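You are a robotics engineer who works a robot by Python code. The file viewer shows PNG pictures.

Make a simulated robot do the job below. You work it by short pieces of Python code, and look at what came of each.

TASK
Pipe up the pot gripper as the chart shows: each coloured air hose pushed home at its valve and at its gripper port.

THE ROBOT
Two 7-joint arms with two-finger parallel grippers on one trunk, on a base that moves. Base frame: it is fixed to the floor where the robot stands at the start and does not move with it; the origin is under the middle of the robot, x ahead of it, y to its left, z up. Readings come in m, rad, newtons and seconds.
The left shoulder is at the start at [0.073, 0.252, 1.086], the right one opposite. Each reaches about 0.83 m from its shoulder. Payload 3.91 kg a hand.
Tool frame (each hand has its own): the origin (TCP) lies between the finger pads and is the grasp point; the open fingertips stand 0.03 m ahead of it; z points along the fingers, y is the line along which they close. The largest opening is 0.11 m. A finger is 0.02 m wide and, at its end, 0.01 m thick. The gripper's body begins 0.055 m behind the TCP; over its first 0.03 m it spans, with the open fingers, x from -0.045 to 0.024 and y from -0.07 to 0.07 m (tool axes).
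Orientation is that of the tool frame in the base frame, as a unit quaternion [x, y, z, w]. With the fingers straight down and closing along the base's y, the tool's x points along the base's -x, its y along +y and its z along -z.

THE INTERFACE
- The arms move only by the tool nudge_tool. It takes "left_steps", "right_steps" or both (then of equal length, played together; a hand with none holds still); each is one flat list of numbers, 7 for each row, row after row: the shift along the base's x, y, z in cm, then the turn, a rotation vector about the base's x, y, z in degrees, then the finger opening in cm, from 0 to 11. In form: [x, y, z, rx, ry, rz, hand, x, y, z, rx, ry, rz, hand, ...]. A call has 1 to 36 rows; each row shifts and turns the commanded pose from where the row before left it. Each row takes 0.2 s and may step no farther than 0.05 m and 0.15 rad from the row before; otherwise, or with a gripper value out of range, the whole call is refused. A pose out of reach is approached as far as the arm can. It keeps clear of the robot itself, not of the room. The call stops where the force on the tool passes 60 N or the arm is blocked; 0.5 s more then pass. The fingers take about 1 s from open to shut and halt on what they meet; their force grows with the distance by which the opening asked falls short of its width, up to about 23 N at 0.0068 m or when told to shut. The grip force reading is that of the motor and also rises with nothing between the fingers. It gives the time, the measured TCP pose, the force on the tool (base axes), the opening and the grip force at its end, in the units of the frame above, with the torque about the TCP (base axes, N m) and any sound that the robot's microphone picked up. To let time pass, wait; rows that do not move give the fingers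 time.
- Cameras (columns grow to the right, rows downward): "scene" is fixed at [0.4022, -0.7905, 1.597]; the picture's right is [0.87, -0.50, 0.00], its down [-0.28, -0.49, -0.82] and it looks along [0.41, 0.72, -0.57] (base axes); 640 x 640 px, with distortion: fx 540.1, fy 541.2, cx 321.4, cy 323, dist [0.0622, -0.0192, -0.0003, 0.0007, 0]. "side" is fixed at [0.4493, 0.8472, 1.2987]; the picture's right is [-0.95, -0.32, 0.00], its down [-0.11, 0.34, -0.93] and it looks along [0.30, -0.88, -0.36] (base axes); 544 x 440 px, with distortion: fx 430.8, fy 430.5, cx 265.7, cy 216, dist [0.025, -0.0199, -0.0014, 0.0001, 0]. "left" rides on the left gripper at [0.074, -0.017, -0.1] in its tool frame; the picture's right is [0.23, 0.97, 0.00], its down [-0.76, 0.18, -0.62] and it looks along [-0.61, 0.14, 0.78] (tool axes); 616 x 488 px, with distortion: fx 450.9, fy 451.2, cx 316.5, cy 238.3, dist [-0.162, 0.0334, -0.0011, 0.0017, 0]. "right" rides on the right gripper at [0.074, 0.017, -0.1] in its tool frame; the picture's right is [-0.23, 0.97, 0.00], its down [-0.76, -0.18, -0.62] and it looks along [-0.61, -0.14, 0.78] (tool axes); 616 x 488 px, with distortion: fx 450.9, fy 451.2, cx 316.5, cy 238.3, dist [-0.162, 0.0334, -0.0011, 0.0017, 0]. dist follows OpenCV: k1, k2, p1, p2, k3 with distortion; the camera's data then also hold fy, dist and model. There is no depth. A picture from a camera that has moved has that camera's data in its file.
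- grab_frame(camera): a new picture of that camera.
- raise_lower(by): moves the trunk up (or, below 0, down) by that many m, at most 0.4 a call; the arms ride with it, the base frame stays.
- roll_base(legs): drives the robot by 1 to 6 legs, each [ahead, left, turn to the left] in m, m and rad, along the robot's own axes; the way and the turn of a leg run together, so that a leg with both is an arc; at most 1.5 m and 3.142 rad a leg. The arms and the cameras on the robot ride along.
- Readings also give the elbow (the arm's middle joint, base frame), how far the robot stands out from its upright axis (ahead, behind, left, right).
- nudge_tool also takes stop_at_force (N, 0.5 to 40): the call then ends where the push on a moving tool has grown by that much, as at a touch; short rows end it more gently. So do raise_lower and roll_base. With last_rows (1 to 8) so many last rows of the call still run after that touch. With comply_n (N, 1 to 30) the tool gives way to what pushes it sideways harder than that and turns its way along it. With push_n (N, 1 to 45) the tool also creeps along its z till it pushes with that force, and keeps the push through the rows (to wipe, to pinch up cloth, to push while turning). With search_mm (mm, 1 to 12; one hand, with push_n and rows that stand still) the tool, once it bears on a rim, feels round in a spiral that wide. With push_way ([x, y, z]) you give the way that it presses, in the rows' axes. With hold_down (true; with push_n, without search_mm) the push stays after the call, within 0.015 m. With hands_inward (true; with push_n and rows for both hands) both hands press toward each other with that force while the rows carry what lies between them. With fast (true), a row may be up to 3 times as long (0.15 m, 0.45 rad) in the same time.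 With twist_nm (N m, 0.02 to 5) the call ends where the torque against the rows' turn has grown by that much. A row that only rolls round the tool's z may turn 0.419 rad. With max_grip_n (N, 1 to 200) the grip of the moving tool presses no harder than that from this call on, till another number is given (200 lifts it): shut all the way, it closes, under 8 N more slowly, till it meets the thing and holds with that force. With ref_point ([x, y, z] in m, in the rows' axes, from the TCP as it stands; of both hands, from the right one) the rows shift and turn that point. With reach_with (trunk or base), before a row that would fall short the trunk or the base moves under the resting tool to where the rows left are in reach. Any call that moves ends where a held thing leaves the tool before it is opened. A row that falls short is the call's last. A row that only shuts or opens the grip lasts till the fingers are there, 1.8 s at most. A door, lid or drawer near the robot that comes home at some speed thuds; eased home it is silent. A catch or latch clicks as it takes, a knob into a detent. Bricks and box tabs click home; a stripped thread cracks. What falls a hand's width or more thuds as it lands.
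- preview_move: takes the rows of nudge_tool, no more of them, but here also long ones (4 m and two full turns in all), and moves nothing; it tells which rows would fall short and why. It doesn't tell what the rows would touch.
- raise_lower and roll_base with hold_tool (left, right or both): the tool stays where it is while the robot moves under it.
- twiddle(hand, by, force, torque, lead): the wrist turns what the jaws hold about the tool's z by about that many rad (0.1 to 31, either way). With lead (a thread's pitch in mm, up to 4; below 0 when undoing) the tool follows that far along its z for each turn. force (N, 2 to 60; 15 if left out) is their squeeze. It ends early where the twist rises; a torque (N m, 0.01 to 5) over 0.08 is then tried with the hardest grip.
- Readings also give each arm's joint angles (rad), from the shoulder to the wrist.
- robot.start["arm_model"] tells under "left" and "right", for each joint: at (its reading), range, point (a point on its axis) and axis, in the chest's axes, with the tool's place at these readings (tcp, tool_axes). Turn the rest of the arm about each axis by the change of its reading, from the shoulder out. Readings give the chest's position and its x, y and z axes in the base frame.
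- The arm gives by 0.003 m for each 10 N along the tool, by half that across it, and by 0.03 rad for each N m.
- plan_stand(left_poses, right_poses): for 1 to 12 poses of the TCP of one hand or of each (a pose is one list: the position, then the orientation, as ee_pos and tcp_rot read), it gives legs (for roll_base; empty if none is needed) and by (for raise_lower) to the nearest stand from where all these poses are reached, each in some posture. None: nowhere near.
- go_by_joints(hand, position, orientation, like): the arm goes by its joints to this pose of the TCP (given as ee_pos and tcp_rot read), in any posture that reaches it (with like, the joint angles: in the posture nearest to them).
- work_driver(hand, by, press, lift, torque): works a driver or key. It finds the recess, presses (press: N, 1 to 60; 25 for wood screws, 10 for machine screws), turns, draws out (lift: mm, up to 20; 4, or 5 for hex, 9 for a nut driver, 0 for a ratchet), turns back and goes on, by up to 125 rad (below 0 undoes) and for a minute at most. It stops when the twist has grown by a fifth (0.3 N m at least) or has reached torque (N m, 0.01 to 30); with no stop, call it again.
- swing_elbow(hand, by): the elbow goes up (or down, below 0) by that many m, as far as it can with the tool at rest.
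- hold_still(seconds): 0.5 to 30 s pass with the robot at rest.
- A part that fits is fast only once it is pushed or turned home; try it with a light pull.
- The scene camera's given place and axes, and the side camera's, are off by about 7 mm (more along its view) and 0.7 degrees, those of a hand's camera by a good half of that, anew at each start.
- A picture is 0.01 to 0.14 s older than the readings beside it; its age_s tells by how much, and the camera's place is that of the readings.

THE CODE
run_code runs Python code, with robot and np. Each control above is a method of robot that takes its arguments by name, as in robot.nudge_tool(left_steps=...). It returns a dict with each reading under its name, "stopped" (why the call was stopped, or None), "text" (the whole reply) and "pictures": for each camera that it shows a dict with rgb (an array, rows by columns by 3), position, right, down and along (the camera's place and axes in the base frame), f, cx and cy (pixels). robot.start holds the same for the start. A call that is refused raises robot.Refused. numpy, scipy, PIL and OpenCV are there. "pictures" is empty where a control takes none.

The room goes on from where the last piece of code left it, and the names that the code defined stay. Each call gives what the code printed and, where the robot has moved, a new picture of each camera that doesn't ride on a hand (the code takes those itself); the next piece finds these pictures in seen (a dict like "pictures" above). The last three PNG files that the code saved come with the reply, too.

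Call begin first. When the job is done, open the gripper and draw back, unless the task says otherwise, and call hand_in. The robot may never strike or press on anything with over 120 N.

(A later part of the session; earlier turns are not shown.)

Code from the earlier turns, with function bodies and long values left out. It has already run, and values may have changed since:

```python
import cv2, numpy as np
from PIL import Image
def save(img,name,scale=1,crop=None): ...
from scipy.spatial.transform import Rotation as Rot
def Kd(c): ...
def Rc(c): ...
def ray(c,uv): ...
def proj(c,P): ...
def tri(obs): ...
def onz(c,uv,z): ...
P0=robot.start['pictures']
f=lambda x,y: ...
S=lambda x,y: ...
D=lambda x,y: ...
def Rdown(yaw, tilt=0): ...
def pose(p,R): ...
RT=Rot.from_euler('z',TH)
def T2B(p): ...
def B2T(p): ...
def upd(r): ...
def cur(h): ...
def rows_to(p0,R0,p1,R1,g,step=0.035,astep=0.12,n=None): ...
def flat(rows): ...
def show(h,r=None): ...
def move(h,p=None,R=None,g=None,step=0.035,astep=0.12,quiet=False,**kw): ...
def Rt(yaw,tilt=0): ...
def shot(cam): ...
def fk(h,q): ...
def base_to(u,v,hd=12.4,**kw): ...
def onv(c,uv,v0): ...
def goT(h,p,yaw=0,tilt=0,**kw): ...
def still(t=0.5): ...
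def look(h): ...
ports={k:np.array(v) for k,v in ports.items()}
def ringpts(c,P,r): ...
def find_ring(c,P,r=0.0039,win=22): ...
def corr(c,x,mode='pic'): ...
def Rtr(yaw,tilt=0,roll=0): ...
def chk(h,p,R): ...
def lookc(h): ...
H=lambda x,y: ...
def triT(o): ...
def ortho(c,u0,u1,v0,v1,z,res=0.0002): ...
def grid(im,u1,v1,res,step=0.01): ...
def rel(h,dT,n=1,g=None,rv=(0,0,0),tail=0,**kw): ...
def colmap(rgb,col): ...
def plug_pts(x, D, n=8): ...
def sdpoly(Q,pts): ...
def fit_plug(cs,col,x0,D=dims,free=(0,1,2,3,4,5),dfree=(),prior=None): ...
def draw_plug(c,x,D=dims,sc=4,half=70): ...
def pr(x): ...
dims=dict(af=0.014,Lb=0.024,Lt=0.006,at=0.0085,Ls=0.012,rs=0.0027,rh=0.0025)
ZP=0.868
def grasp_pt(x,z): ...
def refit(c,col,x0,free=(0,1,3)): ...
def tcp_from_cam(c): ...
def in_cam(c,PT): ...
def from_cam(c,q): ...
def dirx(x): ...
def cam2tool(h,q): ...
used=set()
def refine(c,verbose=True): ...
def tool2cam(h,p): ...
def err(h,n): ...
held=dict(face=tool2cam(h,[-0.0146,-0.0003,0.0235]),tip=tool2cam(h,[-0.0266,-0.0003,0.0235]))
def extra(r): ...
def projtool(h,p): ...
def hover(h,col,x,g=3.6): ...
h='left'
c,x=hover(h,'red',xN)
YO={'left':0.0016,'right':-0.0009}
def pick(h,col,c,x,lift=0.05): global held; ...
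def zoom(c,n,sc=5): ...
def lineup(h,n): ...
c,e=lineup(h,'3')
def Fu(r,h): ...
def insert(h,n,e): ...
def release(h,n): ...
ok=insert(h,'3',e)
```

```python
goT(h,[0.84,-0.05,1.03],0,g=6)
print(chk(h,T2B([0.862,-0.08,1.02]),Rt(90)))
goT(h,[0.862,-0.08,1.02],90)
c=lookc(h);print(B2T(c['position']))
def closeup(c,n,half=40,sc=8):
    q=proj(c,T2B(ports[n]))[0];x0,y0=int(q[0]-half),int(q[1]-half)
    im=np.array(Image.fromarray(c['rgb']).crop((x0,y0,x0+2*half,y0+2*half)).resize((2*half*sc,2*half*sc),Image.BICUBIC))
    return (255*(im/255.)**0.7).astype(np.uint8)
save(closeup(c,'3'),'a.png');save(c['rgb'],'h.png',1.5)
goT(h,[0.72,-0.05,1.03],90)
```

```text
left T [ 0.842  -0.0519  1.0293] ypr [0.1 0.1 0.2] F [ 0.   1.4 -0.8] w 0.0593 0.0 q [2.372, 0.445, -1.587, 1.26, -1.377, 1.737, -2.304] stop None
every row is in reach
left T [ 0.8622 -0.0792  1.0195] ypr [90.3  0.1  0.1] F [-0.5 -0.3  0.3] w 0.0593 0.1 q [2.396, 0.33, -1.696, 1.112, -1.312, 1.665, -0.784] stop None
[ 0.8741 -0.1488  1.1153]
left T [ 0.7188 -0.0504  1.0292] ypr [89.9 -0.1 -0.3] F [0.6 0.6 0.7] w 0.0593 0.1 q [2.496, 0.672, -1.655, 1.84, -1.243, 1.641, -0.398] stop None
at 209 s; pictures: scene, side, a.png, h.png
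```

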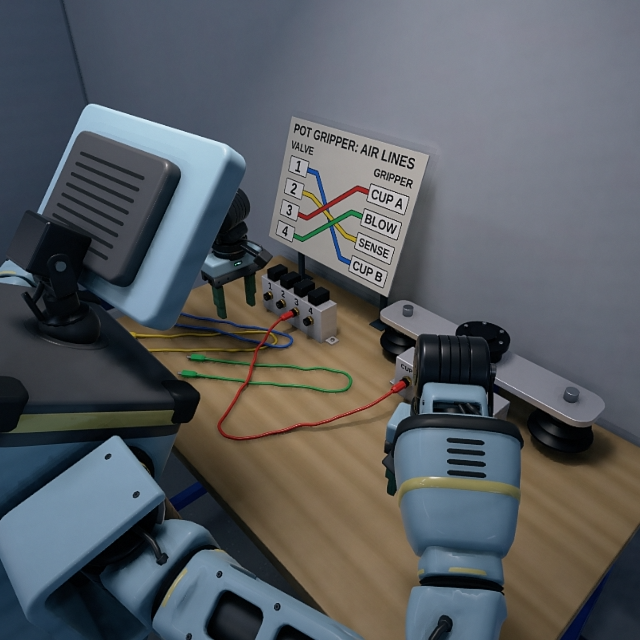

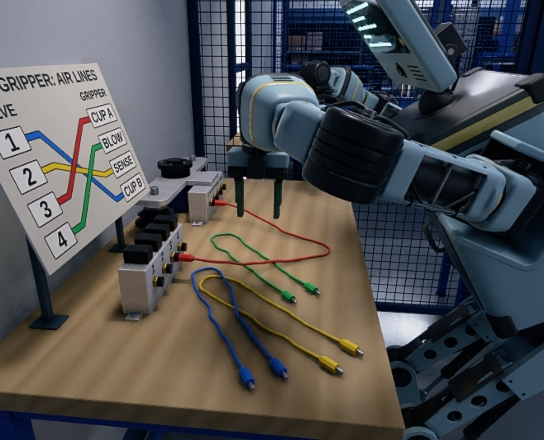

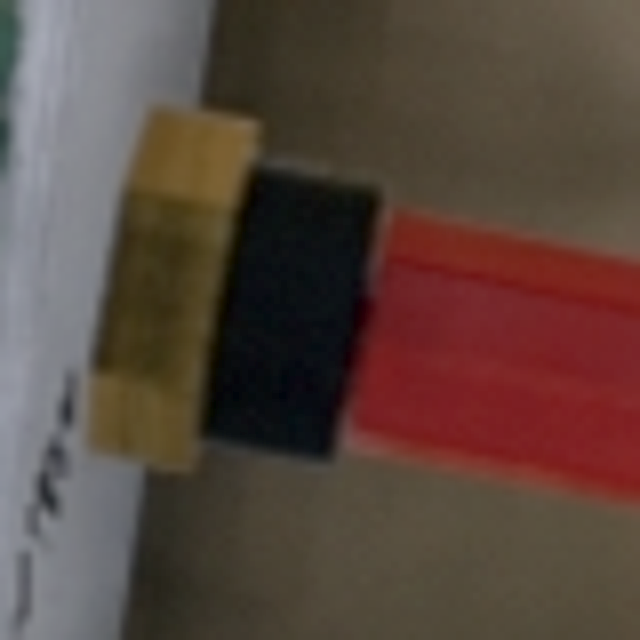

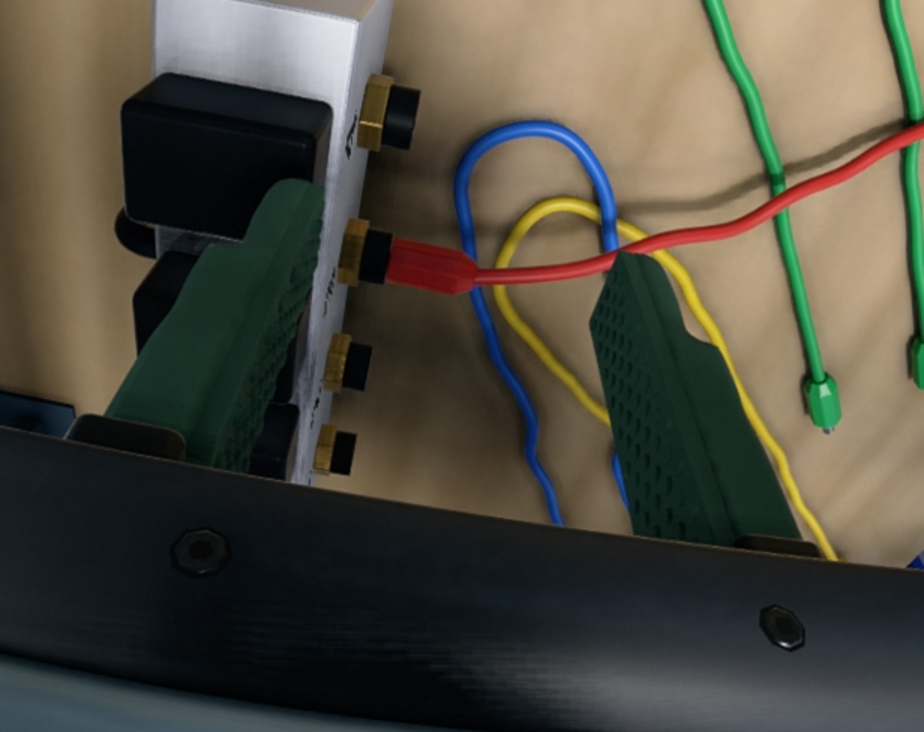

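```python
print('fence foot',B2T(onz(seen['side'],(420,322),0)),B2T(onz(seen['side'],(475,340),0)),B2T(onz(P0['side'],(530,322),0)))
goT('left',[0.62,0.02,1.06],110,g=11)
c=lookc('left');save(c['rgb'],'h.png',1.5)
X={}
def guess(cB,yaw): 
    p=B2T(cB);a=np.radians(yaw);return np.r_[p[0]+0.013*np.cos(a),p[1]+0.013*np.sin(a),ZP,a,0,0]
save(grid(ortho(c,0.50,0.90,-0.1,0.30,ZP,0.0005),0.90,0.30,0.0005,0.05),'a.png')
goT('left',[0.62,0.25,1.06],60)
print(chk('right',T2B([0.66,0.0,0.95]),Rt(118)))
print(chk('right',T2B([0.66,0.0,0.89]),Rt(118)))
```

```text
fence foot [ 0.0364 -1.2054  0.    ] [-0.1911 -1.0837  0.    ] [-0.5182 -1.2665  0.    ]
left T [0.6197 0.0197 1.0598] ypr [110.1   0.4  -0.1] F [-0.2 -0.3  0. ] w 0.1097 0.1 q [2.663, 0.979, -1.625, 2.178, -1.089, 1.716, 0.016] stop None
left T [0.6197 0.25   1.0591] ypr [60.  -0.3  0. ] F [ 0.  -0.3 -0.4] w 0.1097 0.1 q [2.525, 1.478, -1.494, 1.96, -1.335, 2.011, -1.552] stop None
right hand would fall short: row 7 (row 7: the arm would meet the robot's body; short by 0.056 m and 0.157 rad; no clear posture reaches the last pose from here; it does with the base 0.071 m ahead and 0.071 to the left; it does with the tool turned by [0.401, 0.332, 0.0] rad about the base axes; with reach_with the robot looks for a place from which the rows are in reach)
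right hand would fall short: row 7 (row 7: the arm would meet the robot's body; short by 0.049 m and 0.122 rad; no clear posture reaches the last pose from here; it does with the base 0.071 m ahead and 0.071 to the left; it does with the tool turned by [0.262, -0.017, 0.0] rad about the base axes; with reach_with the robot looks for a place from which the rows are in reach)
at 213 s; pictures: scene, side, h.png, a.png
```

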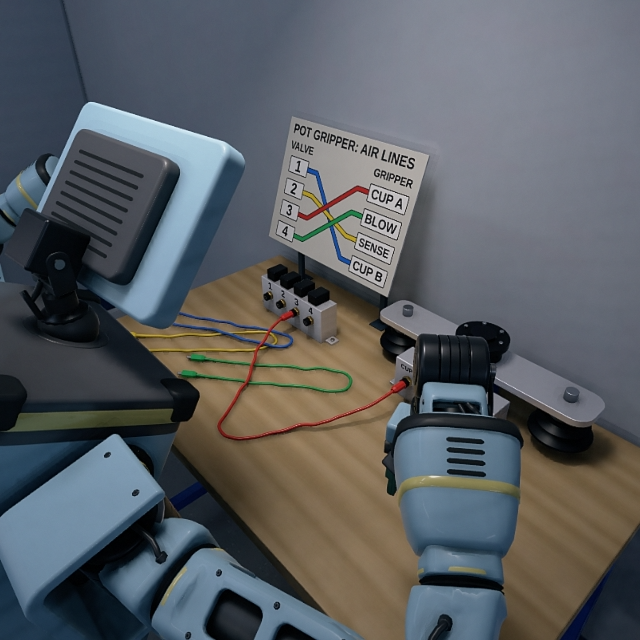

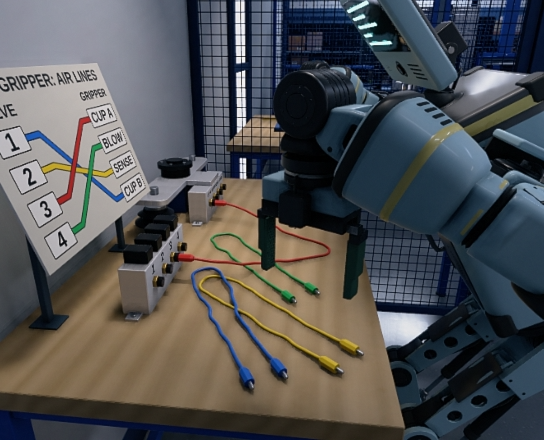

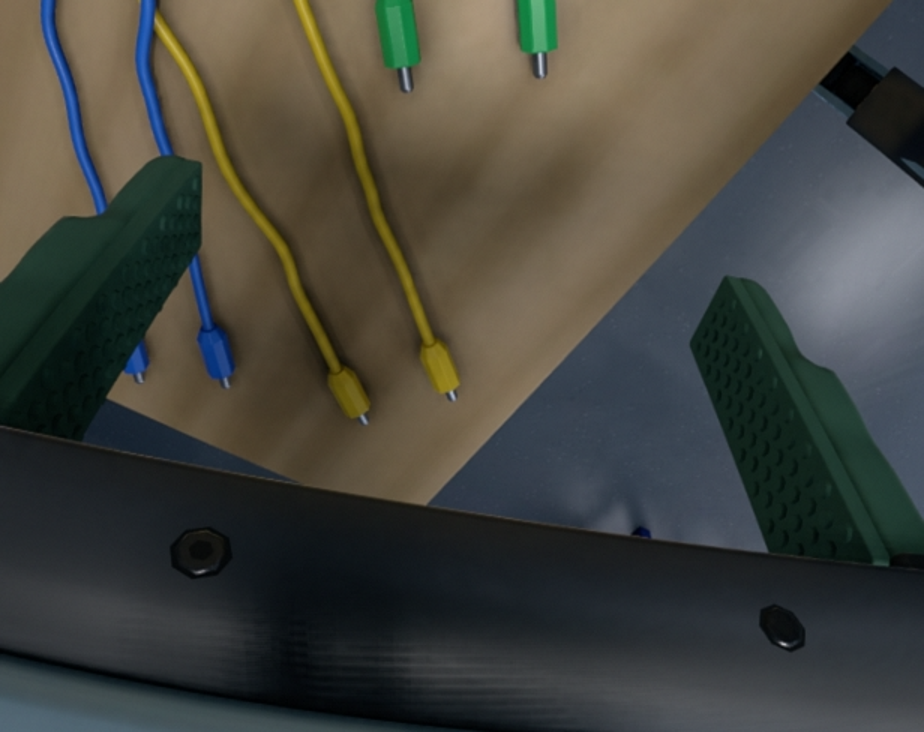

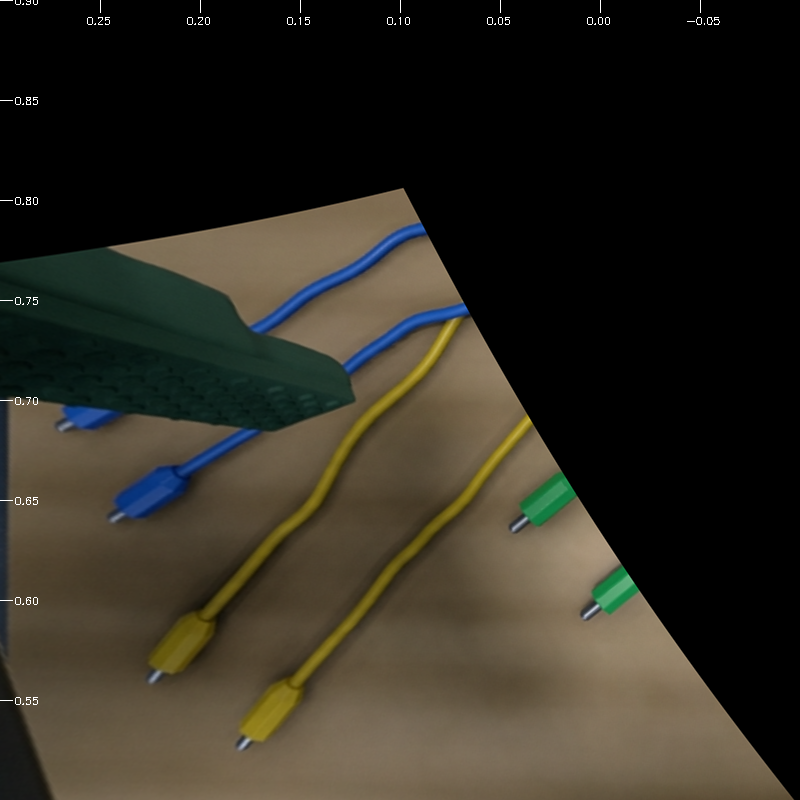

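```python
print('leg foot',B2T(onz(P0['scene'],(163,555),0)),'wall foot',B2T(onz(P0['scene'],(30,358),0)),B2T(onz(P0['scene'],(135,305),0)))
X={'blueF':np.r_[0.689,0.262,ZP,np.radians(112),0,0],'blueN':np.r_[0.646,0.236,ZP,np.radians(120),0,0],'yellowF':np.r_[0.567,0.219,ZP,np.radians(136),0,0],'yellowN':np.r_[0.534,0.172,ZP,np.radians(136),0,0],
   'greenF':np.r_[0.642,0.035,ZP,np.radians(127),0,0],'greenN':np.r_[0.598,0.0,ZP,np.radians(127),0,0]}
goT('left',[0.64,0.17,1.06],20)
goT('right',[0.66,-0.50,1.05],60)
r=base_to(0.235,-0.09)
show('left');show('right')
print(chk('right',T2B([0.65,0.024,0.89]),Rt(127)))
print(chk('right',T2B([0.866,-0.419,0.934]),Rt(0)))
```

```text
leg foot [0.5302 0.2346 0.    ] wall foot [0.5653 1.5625 0.    ] [1.138  1.6664 0.    ]
left T [0.6392 0.1695 1.0617] ypr [20.1 -0.1  0.1] F [-0.2  1.3 -0.6] w 0.1097 0.1 q [2.578, 1.306, -1.566, 2.023, -1.248, 1.923, -2.009] stop None
right T [ 0.6607 -0.4993  1.0506] ypr [59.9  0.2 -0.3] F [ 0.2 -0.   0.3] w 0.08 0.1 q [2.396, 1.035, -1.391, 2.039, 1.901, -1.88, 0.014] stop None
base T [ 0.2394 -0.0891  0.    ] 12.08940947726037 None
left T [0.6387 0.2911 1.0631] ypr [20.1  0.1  0.1] F [ 0.2 -0.2  0.2] w 0.1097 0.1 q [2.642, 1.3, -1.623, 2.018, -1.23, 1.92, -2.011] stop None
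right T [ 0.6582 -0.379   1.0507] ypr [59.8  0.2 -0.3] F [-0.6 -0.1  0.2] w 0.08 0.1 q [2.396, 1.037, -1.389, 2.04, 1.899, -1.878, 0.016] stop None
every row is in reach
every row is in reach
at 218 s; pictures: scene, side
```

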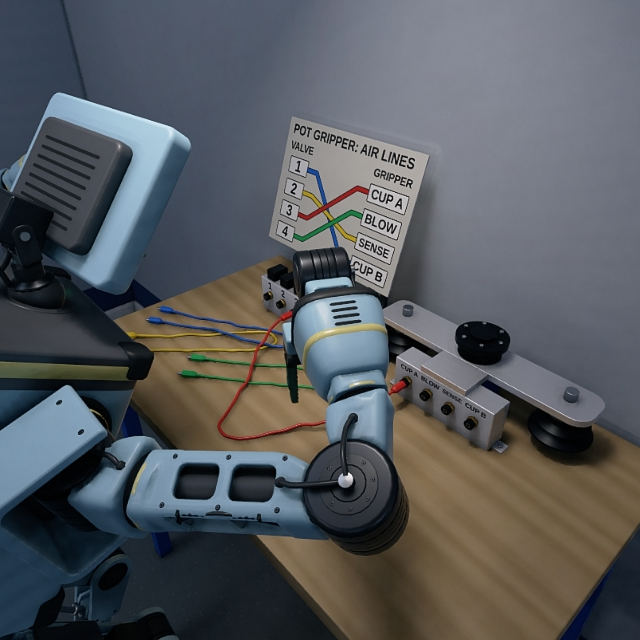

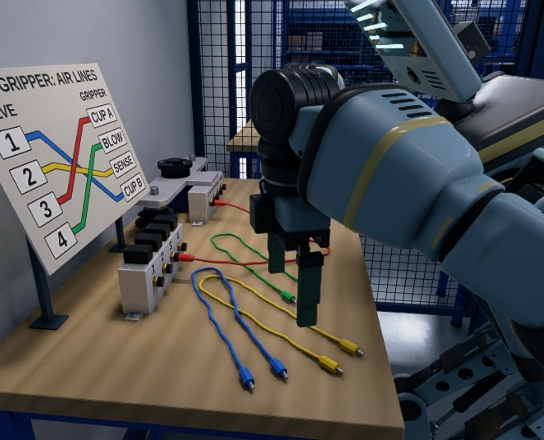

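```python
_cm=colmap
def colmap(rgb,col):
    if col=='green':
        a=rgb.astype(float)+3; R,G,B=a[...,0],a[...,1],a[...,2]; s=R+G+B
        return np.minimum(np.clip(((G-R)/s-0.02)/0.22,0,1),np.clip(((G-B)/s-0.1)/0.1,0,1))
    if col=='red':
        a=rgb.astype(float)+3; R,G,B=a[...,0],a[...,1],a[...,2]; s=R+G+B
        return np.clip(((R-G)/s-0.15)/0.25,0,1)
    return _cm(rgb,col)
dims['af']=0.0145
h='right'
goT(h,[0.66,0.0,1.0],127,g=3.6)
c,x=hover(h,'green',X['greenF'])
```

```text
right T [0.6615 0.0018 1.0008] ypr [127.1   0.    0. ] F [ 0.4  0.  -0.7] w 0.0362 0.1 q [2.285, -0.04, -1.44, 1.52, 1.742, -1.702, -0.642] stop None
right T [0.6487 0.0221 0.9488] ypr [127.   0.   0.] F [-0.1 -0.5 -0.6] w 0.0362 0.0 q [2.231, -0.094, -1.529, 1.525, 1.689, -1.606, -0.6] stop None
[  0.6446   0.0353   0.868  130.5      0.       0.    ] 0.16952190440531678
right T [0.6544 0.0265 0.9118] ypr [130.6  -0.1   0. ] F [-0.9 -0.1  0.3] w 0.0362 0.1 q [2.168, -0.103, -1.574, 1.51, 1.628, -1.566, -0.672] stop None
[  0.6456   0.0348   0.868  129.8      0.       0.    ] 0.2074261760787876
at 224 s; pictures: scene, side, a.png, h.png
```

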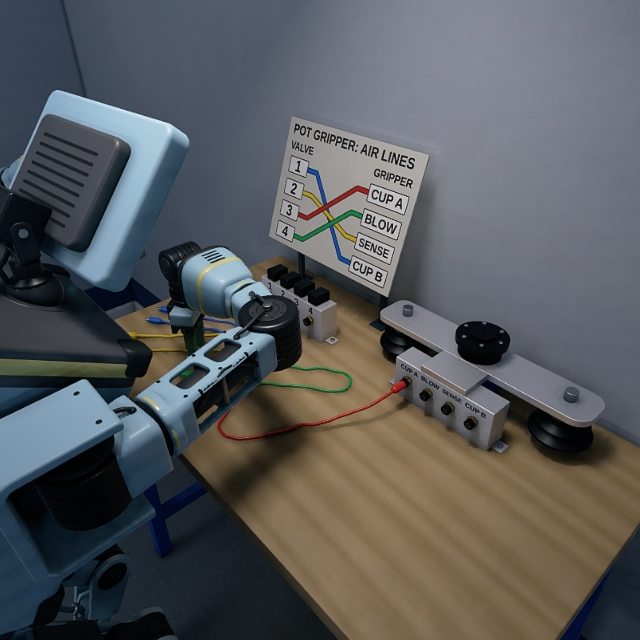

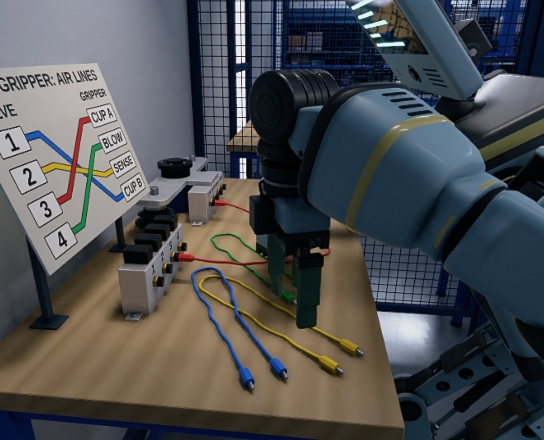

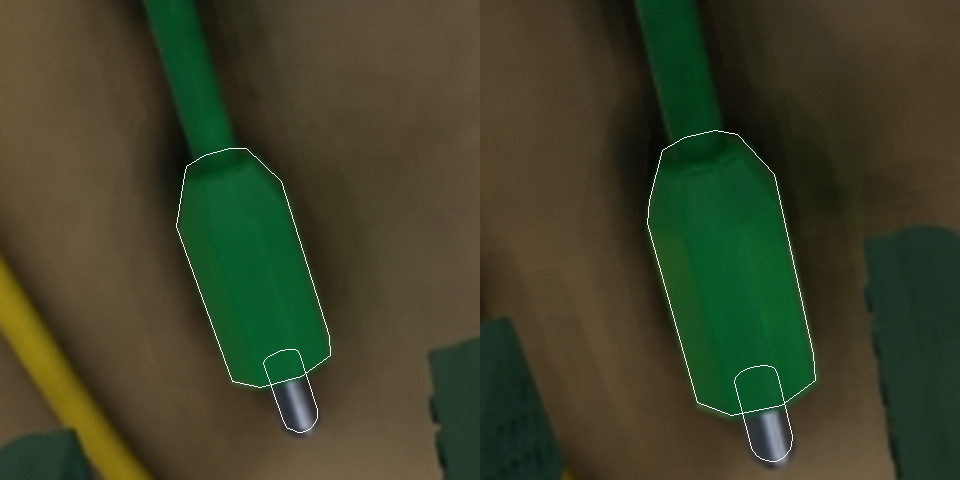

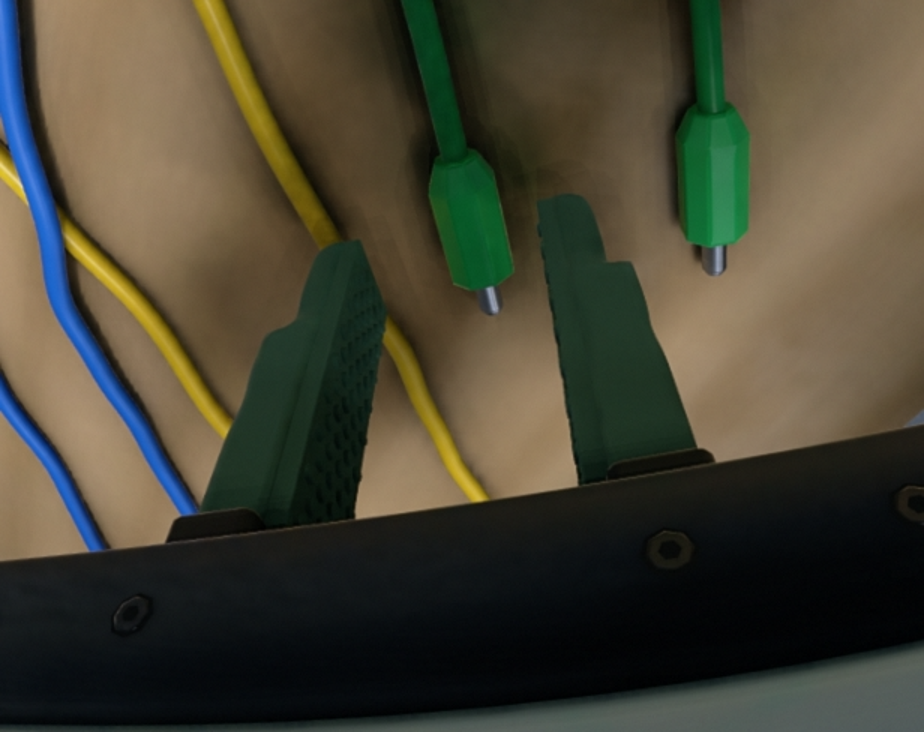

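```python
def lateral(c,uv,x,z=0.863):
    p=B2T(onz(c,uv,z))-grasp_pt(x,z);return np.array([p@dirx(x),p@np.array([-np.sin(x[3]),np.cos(x[3]),0])])
print(lateral(c,f(335,255),x),lateral(c,f(385,325),x),lateral(c,f(290,185),x))
rel(h,[0,0,0],g=2.5,tail=1)
out=pick(h,'green',c,x)
```

```text
[ 0.0049 -0.0355] [ 0.0283 -0.0295] [-0.0156 -0.0396]
right T [0.6543 0.0264 0.9119] ypr [130.6  -0.   -0.1] F [-0.6  0.9 -0.4] w 0.0251 0.1 q [2.168, -0.103, -1.574, 1.51, 1.628, -1.566, -0.672] stop None
right T [0.6542 0.0234 0.8965] ypr [130.   -0.1   0. ] F [ 0.2 -0.2  0.1] w 0.0251 0.0 q [2.142, -0.093, -1.593, 1.529, 1.604, -1.546, -0.654] stop None
right T [0.6538 0.024  0.8908] ypr [130.   -0.1   0. ] F [0.  0.6 1. ] w 0.0251 0.0 q [2.131, -0.093, -1.6, 1.529, 1.593, -1.539, -0.654] stop stopped in row 10 (right hand): the force on the tool changed by as much as was asked; the commanded pose now lies on the row's line, as far along as the tool got
right T [0.6539 0.0236 0.8901] ypr [130.   -0.1   0. ] F [ 0.6 -0.4  0.3] w 0.0251 0.0 q [2.131, -0.093, -1.599, 1.529, 1.595, -1.541, -0.654] stop None
pre-close [  0.6439   0.0348   0.868  130.1      0.       0.    ] 0.29548752597008915 face in tool [-0.0135 -0.0012  0.0223]
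right T [0.654  0.0235 0.8901] ypr [130.   -0.1   0. ] F [-0.2  0.4  0.1] w 0.014 22.9 q [2.131, -0.093, -1.599, 1.529, 1.595, -1.541, -0.654] stop None
right T [0.6529 0.023  0.9397] ypr [130.   -0.1  -0.1] F [ 0.6 -0.1 -0.3] w 0.014 22.7 q [2.197, -0.091, -1.518, 1.52, 1.656, -1.618, -0.658] stop None
[]
at 232 s; pictures: scene, side, a.png
```

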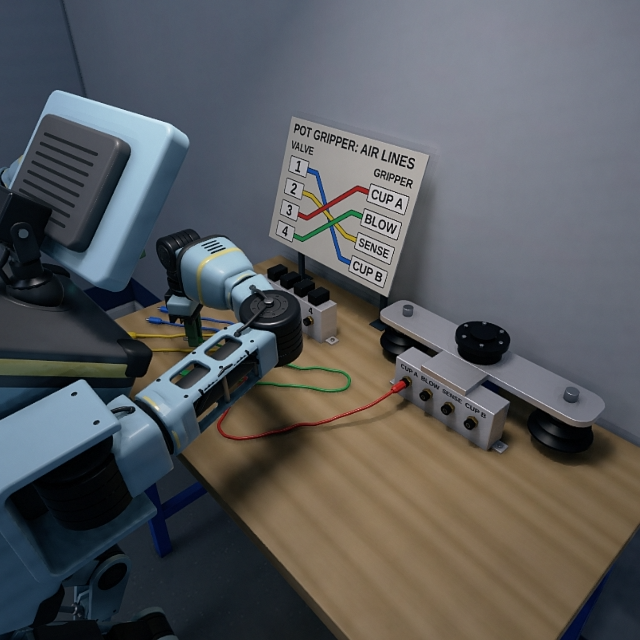

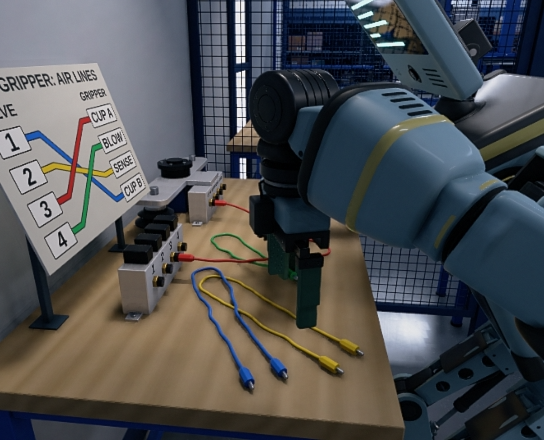

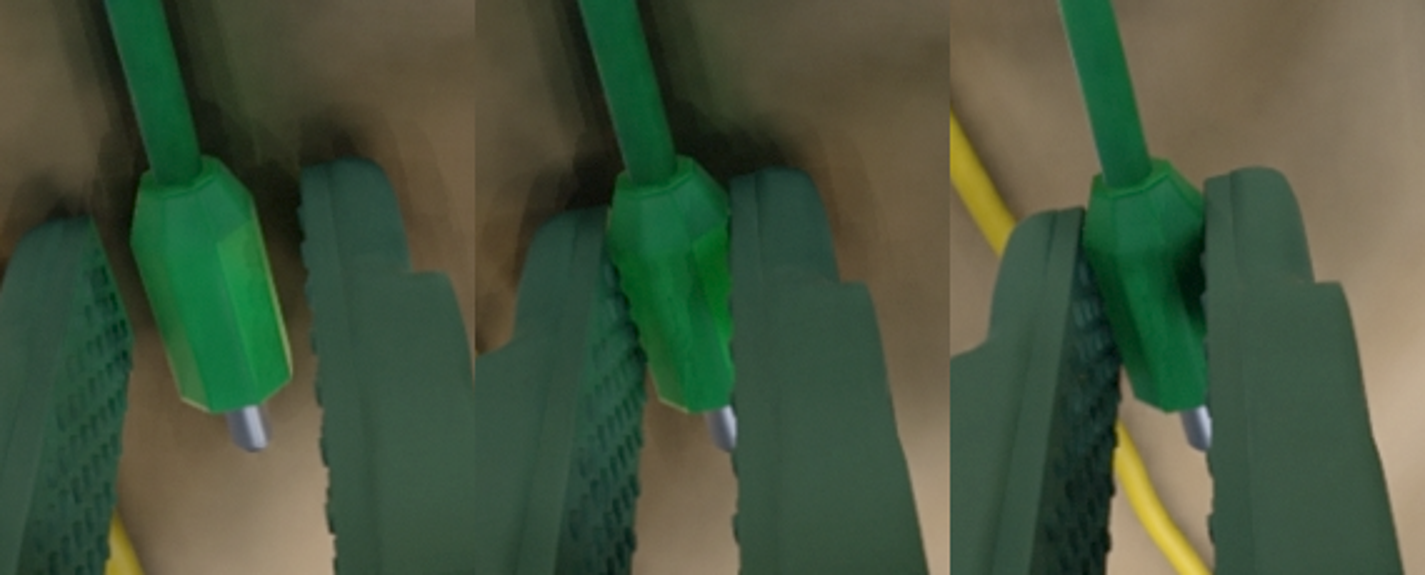

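```python
ZT={'left':0.0230,'right':0.0233}
def set_held(h,f):
    global held
    o=cam2tool(h,np.zeros(3));f2=o+(f-o)*(ZT[h]-o[2])/(f[2]-o[2])
    held=dict(face=tool2cam(h,[f2[0],YO[h],f2[2]]),tip=tool2cam(h,[f2[0]-0.012,YO[h],f2[2]]),f=f2);print('held',f2)
set_held(h,held['f'])
goT('left',[0.60,0.36,1.08],20)
print(chk(h,T2B([0.66,0.03,1.2]),Rt(110)))
goT(h,[0.66,0.03,1.10],120,step=0.015)
c=lookc(h);save(c['rgb'],'h.png',1.5)
```

```text
held [-0.0142 -0.0014  0.0233]
left T [0.6042 0.3527 1.0775] ypr [20.1 -0.1 -0.1] F [ 0.5 -0.8 -0.4] w 0.1097 0.0 q [2.731, 1.468, -1.658, 2.012, -1.26, 2.019, -2.171] stop None
right hand would fall short: row 3 (row 3: the arm would meet the robot's body; short by 0.022 m and 0.035 rad; the last pose is in reach with the trunk moved by 0.1 m; with reach_with the robot looks for a place from which the rows are in reach)
right T [0.6606 0.0309 1.1026] ypr [120.    0.3   0.2] F [ 0.4 -0.1 -0.3] w 0.014 22.8 q [2.468, -0.164, -1.372, 1.257, 1.881, -1.808, -0.607] stop None
at 237 s; pictures: scene, side, h.png
```

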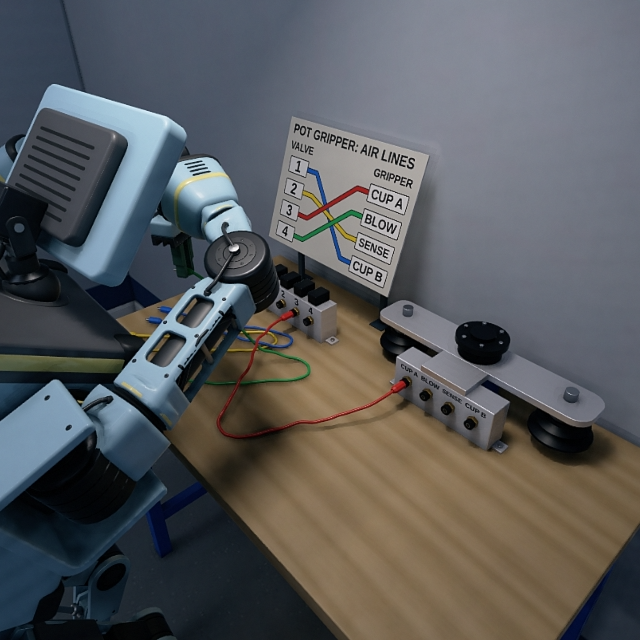

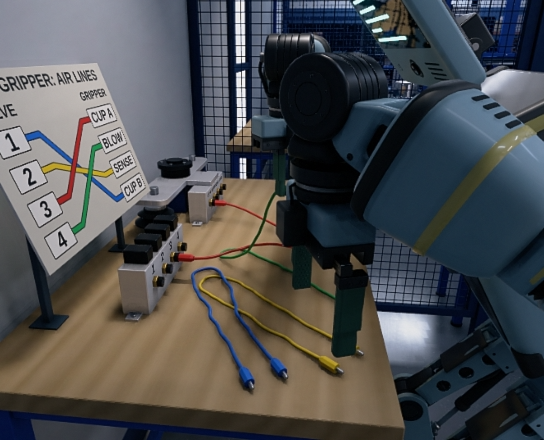

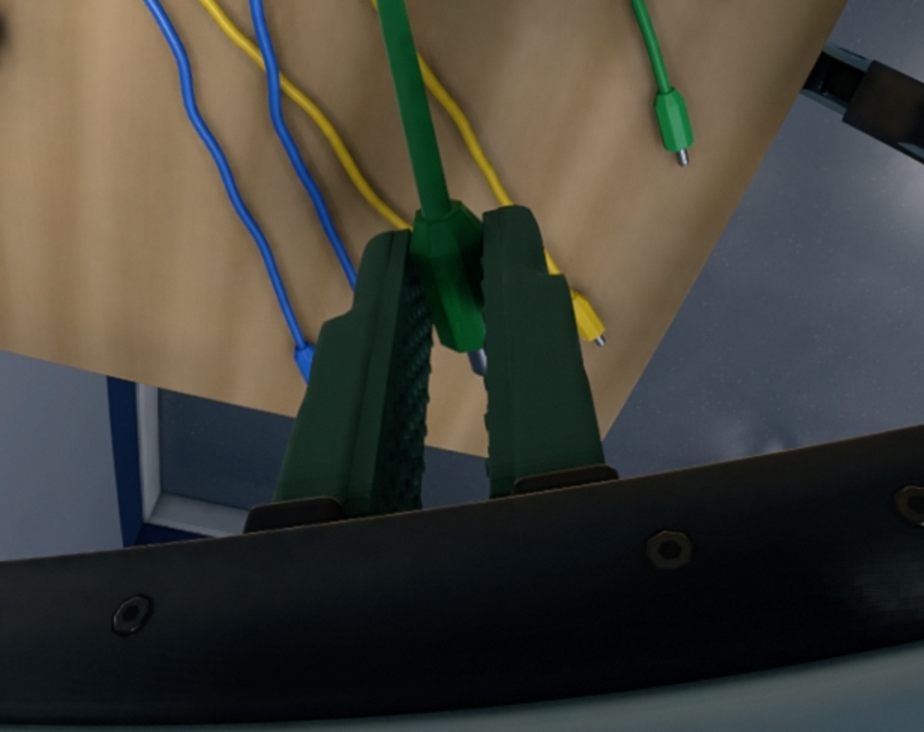

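```python
print('green N',B2T(onz(c,f(677,135),ZP)),'apex',B2T(onz(seen['scene'],(309,371),0.857)))
for p in([0.70,-0.02,1.18],[0.68,-0.04,1.22],[0.70,-0.08,1.22]):
    print(p,chk(h,T2B(p),Rt(100)))
r=upd(robot.raise_lower(by=0.06));show(h)
c=lookc(h);save(c['rgb'],'h.png',1.5)
```

```text
green N [0.5447 0.0436 0.868 ] apex [ 0.8015 -0.1782  0.857 ]
[0.7, -0.02, 1.18] every row is in reach
[0.68, -0.04, 1.22] every row is in reach
[0.7, -0.08, 1.22] every row is in reach
right T [0.6606 0.0296 1.1619] ypr [119.6  -0.    0.3] F [-0.7  0.6  0.5] w 0.014 23.7 q [2.201, -0.23, -1.127, 1.206, 1.607, -2.011, -0.609] stop None
at 239 s; pictures: scene, side, h.png
```

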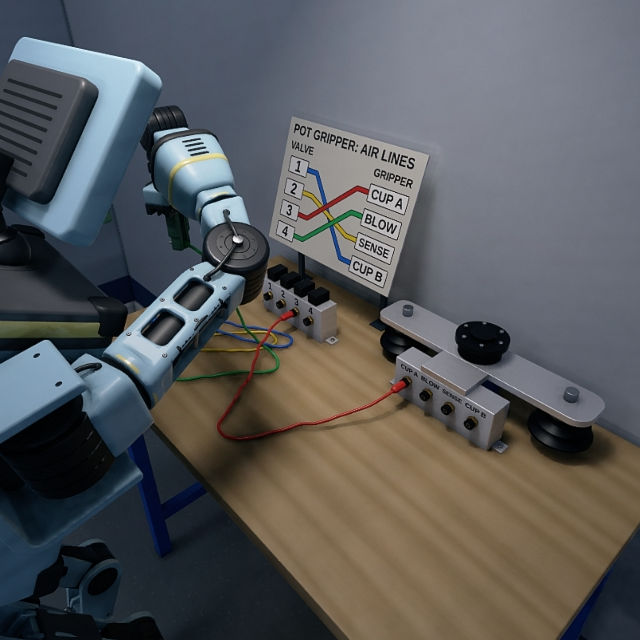

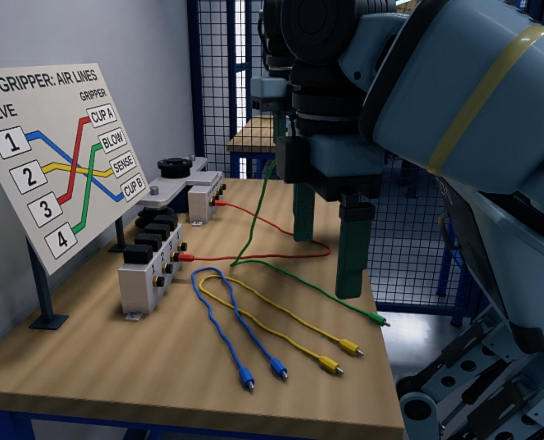

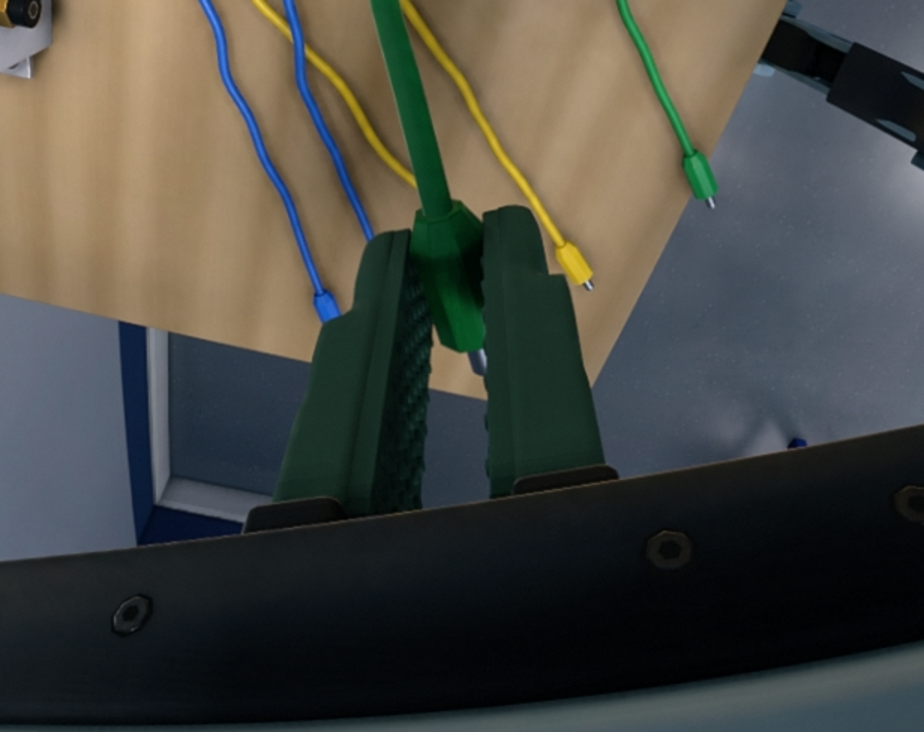

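```python
print('green N',B2T(onz(c,f(700,177),ZP)))
print(chk(h,T2B([0.76,-0.03,1.16]),Rt(85,15)))
goT(h,[0.76,-0.03,1.16],85,15,step=0.008,astep=0.05)
still(1)
def sidezoom(name='a.png'):
    a=shot('side')['rgb'];b=shot('scene')['rgb']
    A=np.array(Image.fromarray(a).crop((150,160,420,400)).resize((810,720),Image.BICUBIC))
    B=np.array(Image.fromarray(b).crop((120,270,400,480)).resize((960,720),Image.BICUBIC))
    save(np.hstack([A,B]),name)
sidezoom()
```

```text
green N [0.4923 0.082  0.868 ]
every row is in reach
right T [ 0.7601 -0.0309  1.1598] ypr [ 85.1 -14.8  -0.3] F [ 0.1  0.6 -0.4] w 0.014 23.3 q [2.189, 0.045, -1.239, 1.196, 1.696, -1.703, -0.279] stop None
at 243 s; pictures: scene, side, a.png
```

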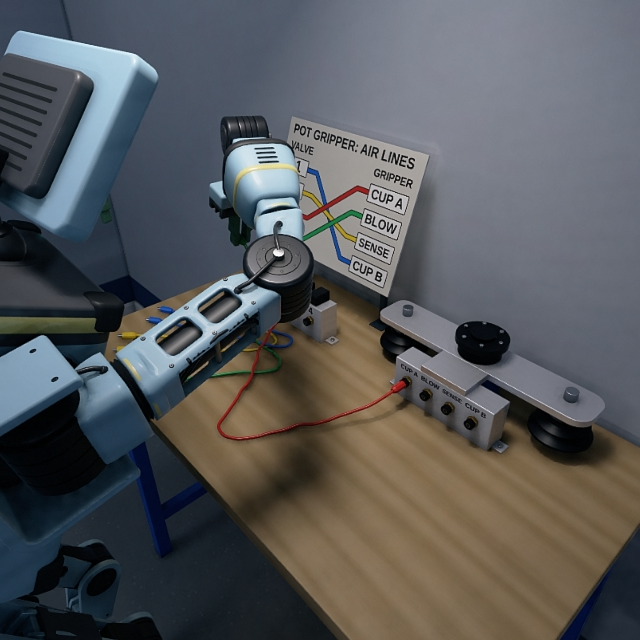

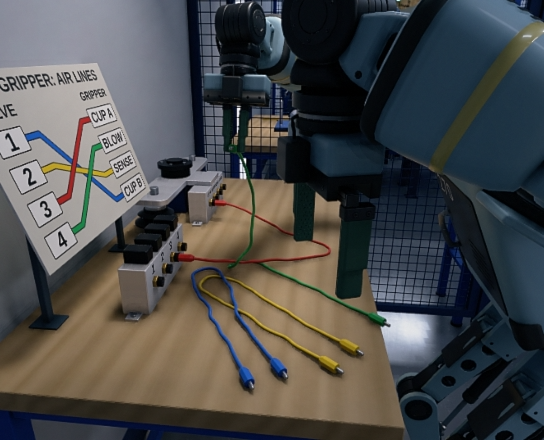

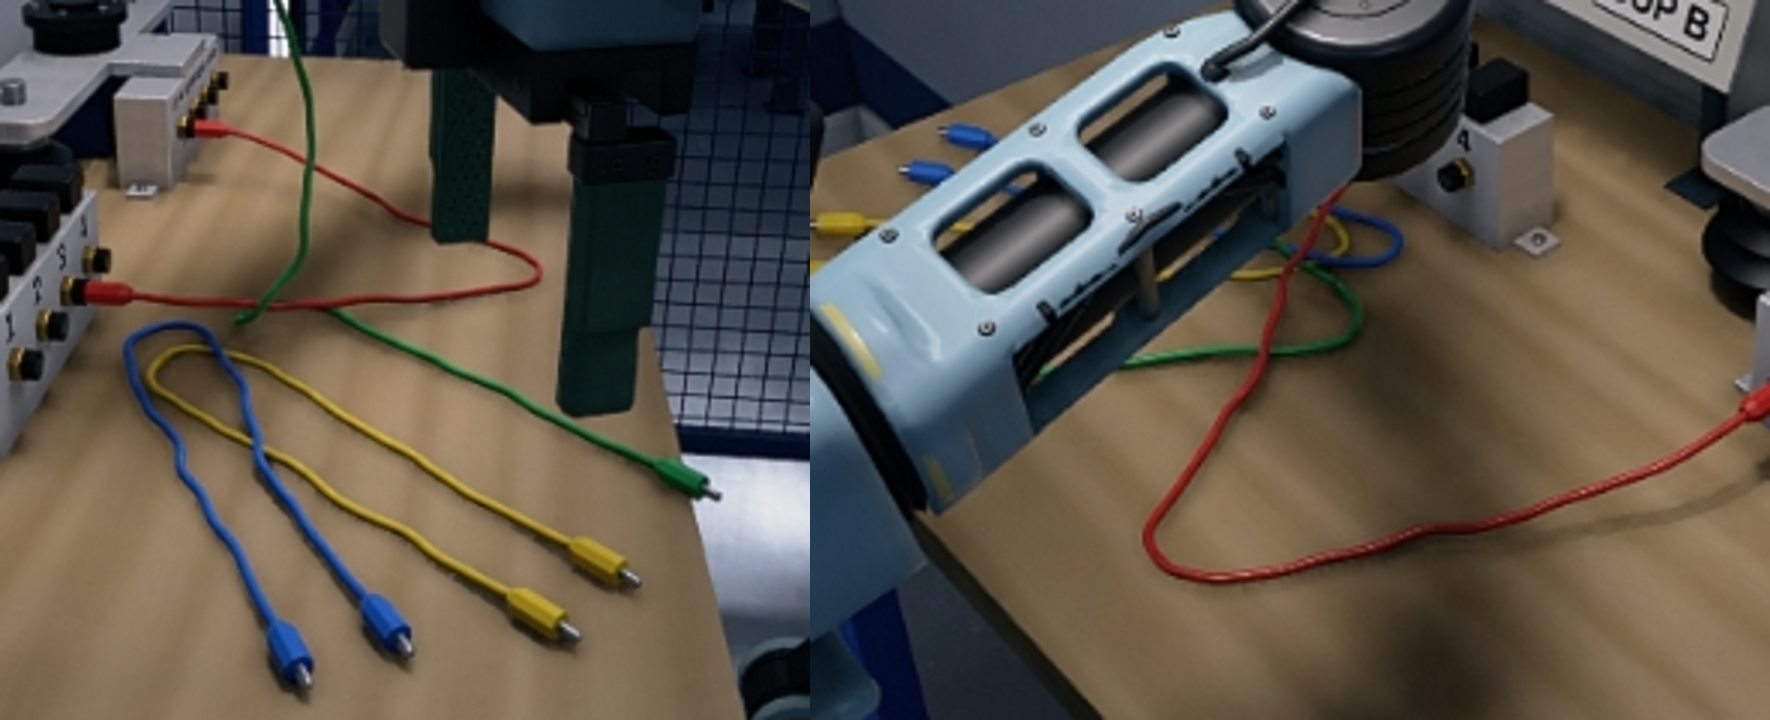

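```python
print(chk(h,T2B([0.84,0.0,1.21]),Rt(60,30)))
goT(h,[0.84,0.0,1.21],60,30,step=0.008,astep=0.05)
still(1)
sidezoom()
```

```text
every row is in reach
right T [ 0.8394 -0.0002  1.2102] ypr [ 59.9 -30.2   0.2] F [ 0.   0.1 -0.3] w 0.014 23.0 q [2.241, -0.058, -1.182, 0.892, 1.564, -1.484, -0.061] stop None
at 248 s; pictures: scene, side, a.png
```

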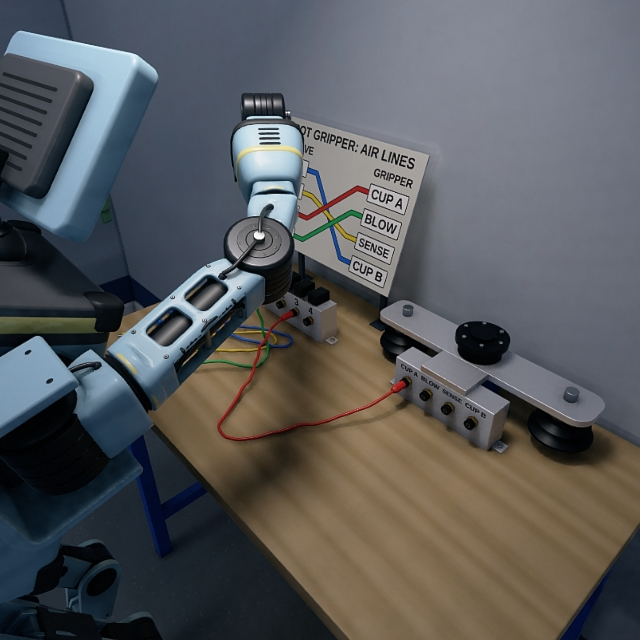

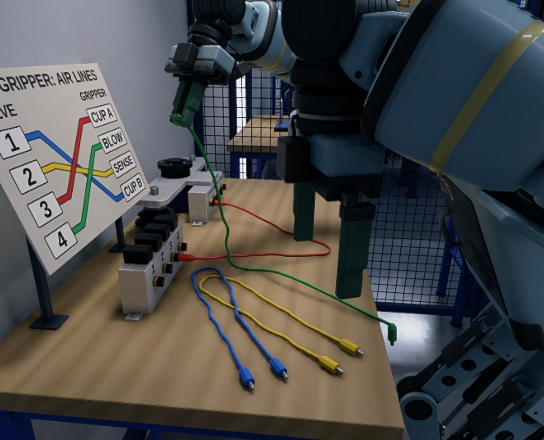

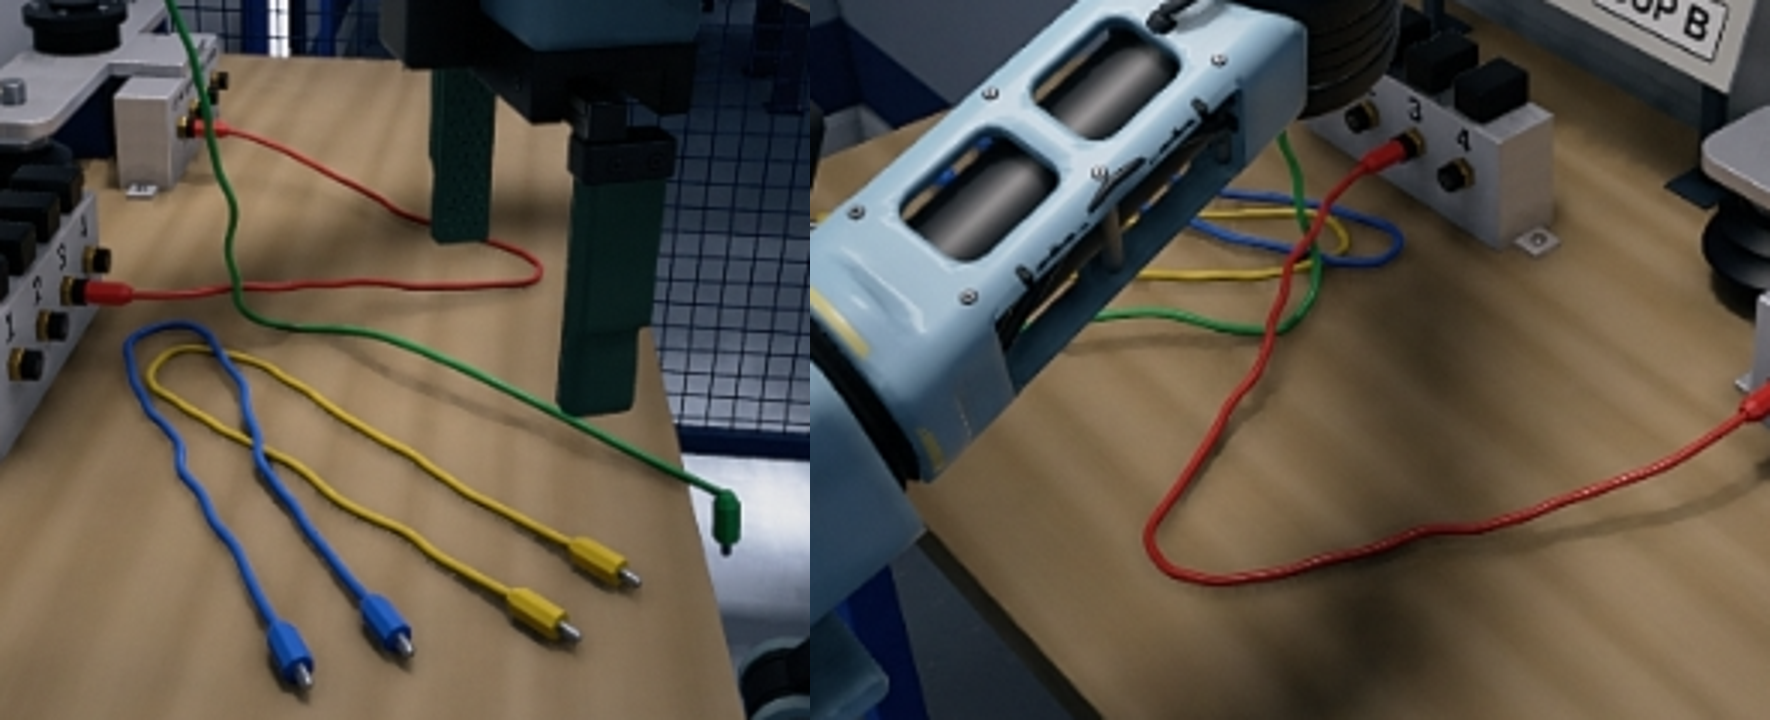

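```python
print(chk(h,T2B([0.86,-0.22,1.27]),Rt(30,30)))
goT(h,[0.86,-0.22,1.27],30,30,step=0.008,astep=0.05,stop_at_force=4)
still(1)
sidezoom()
```

```text
every row is in reach
right T [ 0.8601 -0.2189  1.2704] ypr [ 29.8 -30.3   0.2] F [ 0.8 -0.6 -0.8] w 0.014 22.8 q [2.321, 0.396, -1.194, 1.196, 1.513, -1.634, 0.305] stop None
at 262 s; pictures: scene, side, a.png
```

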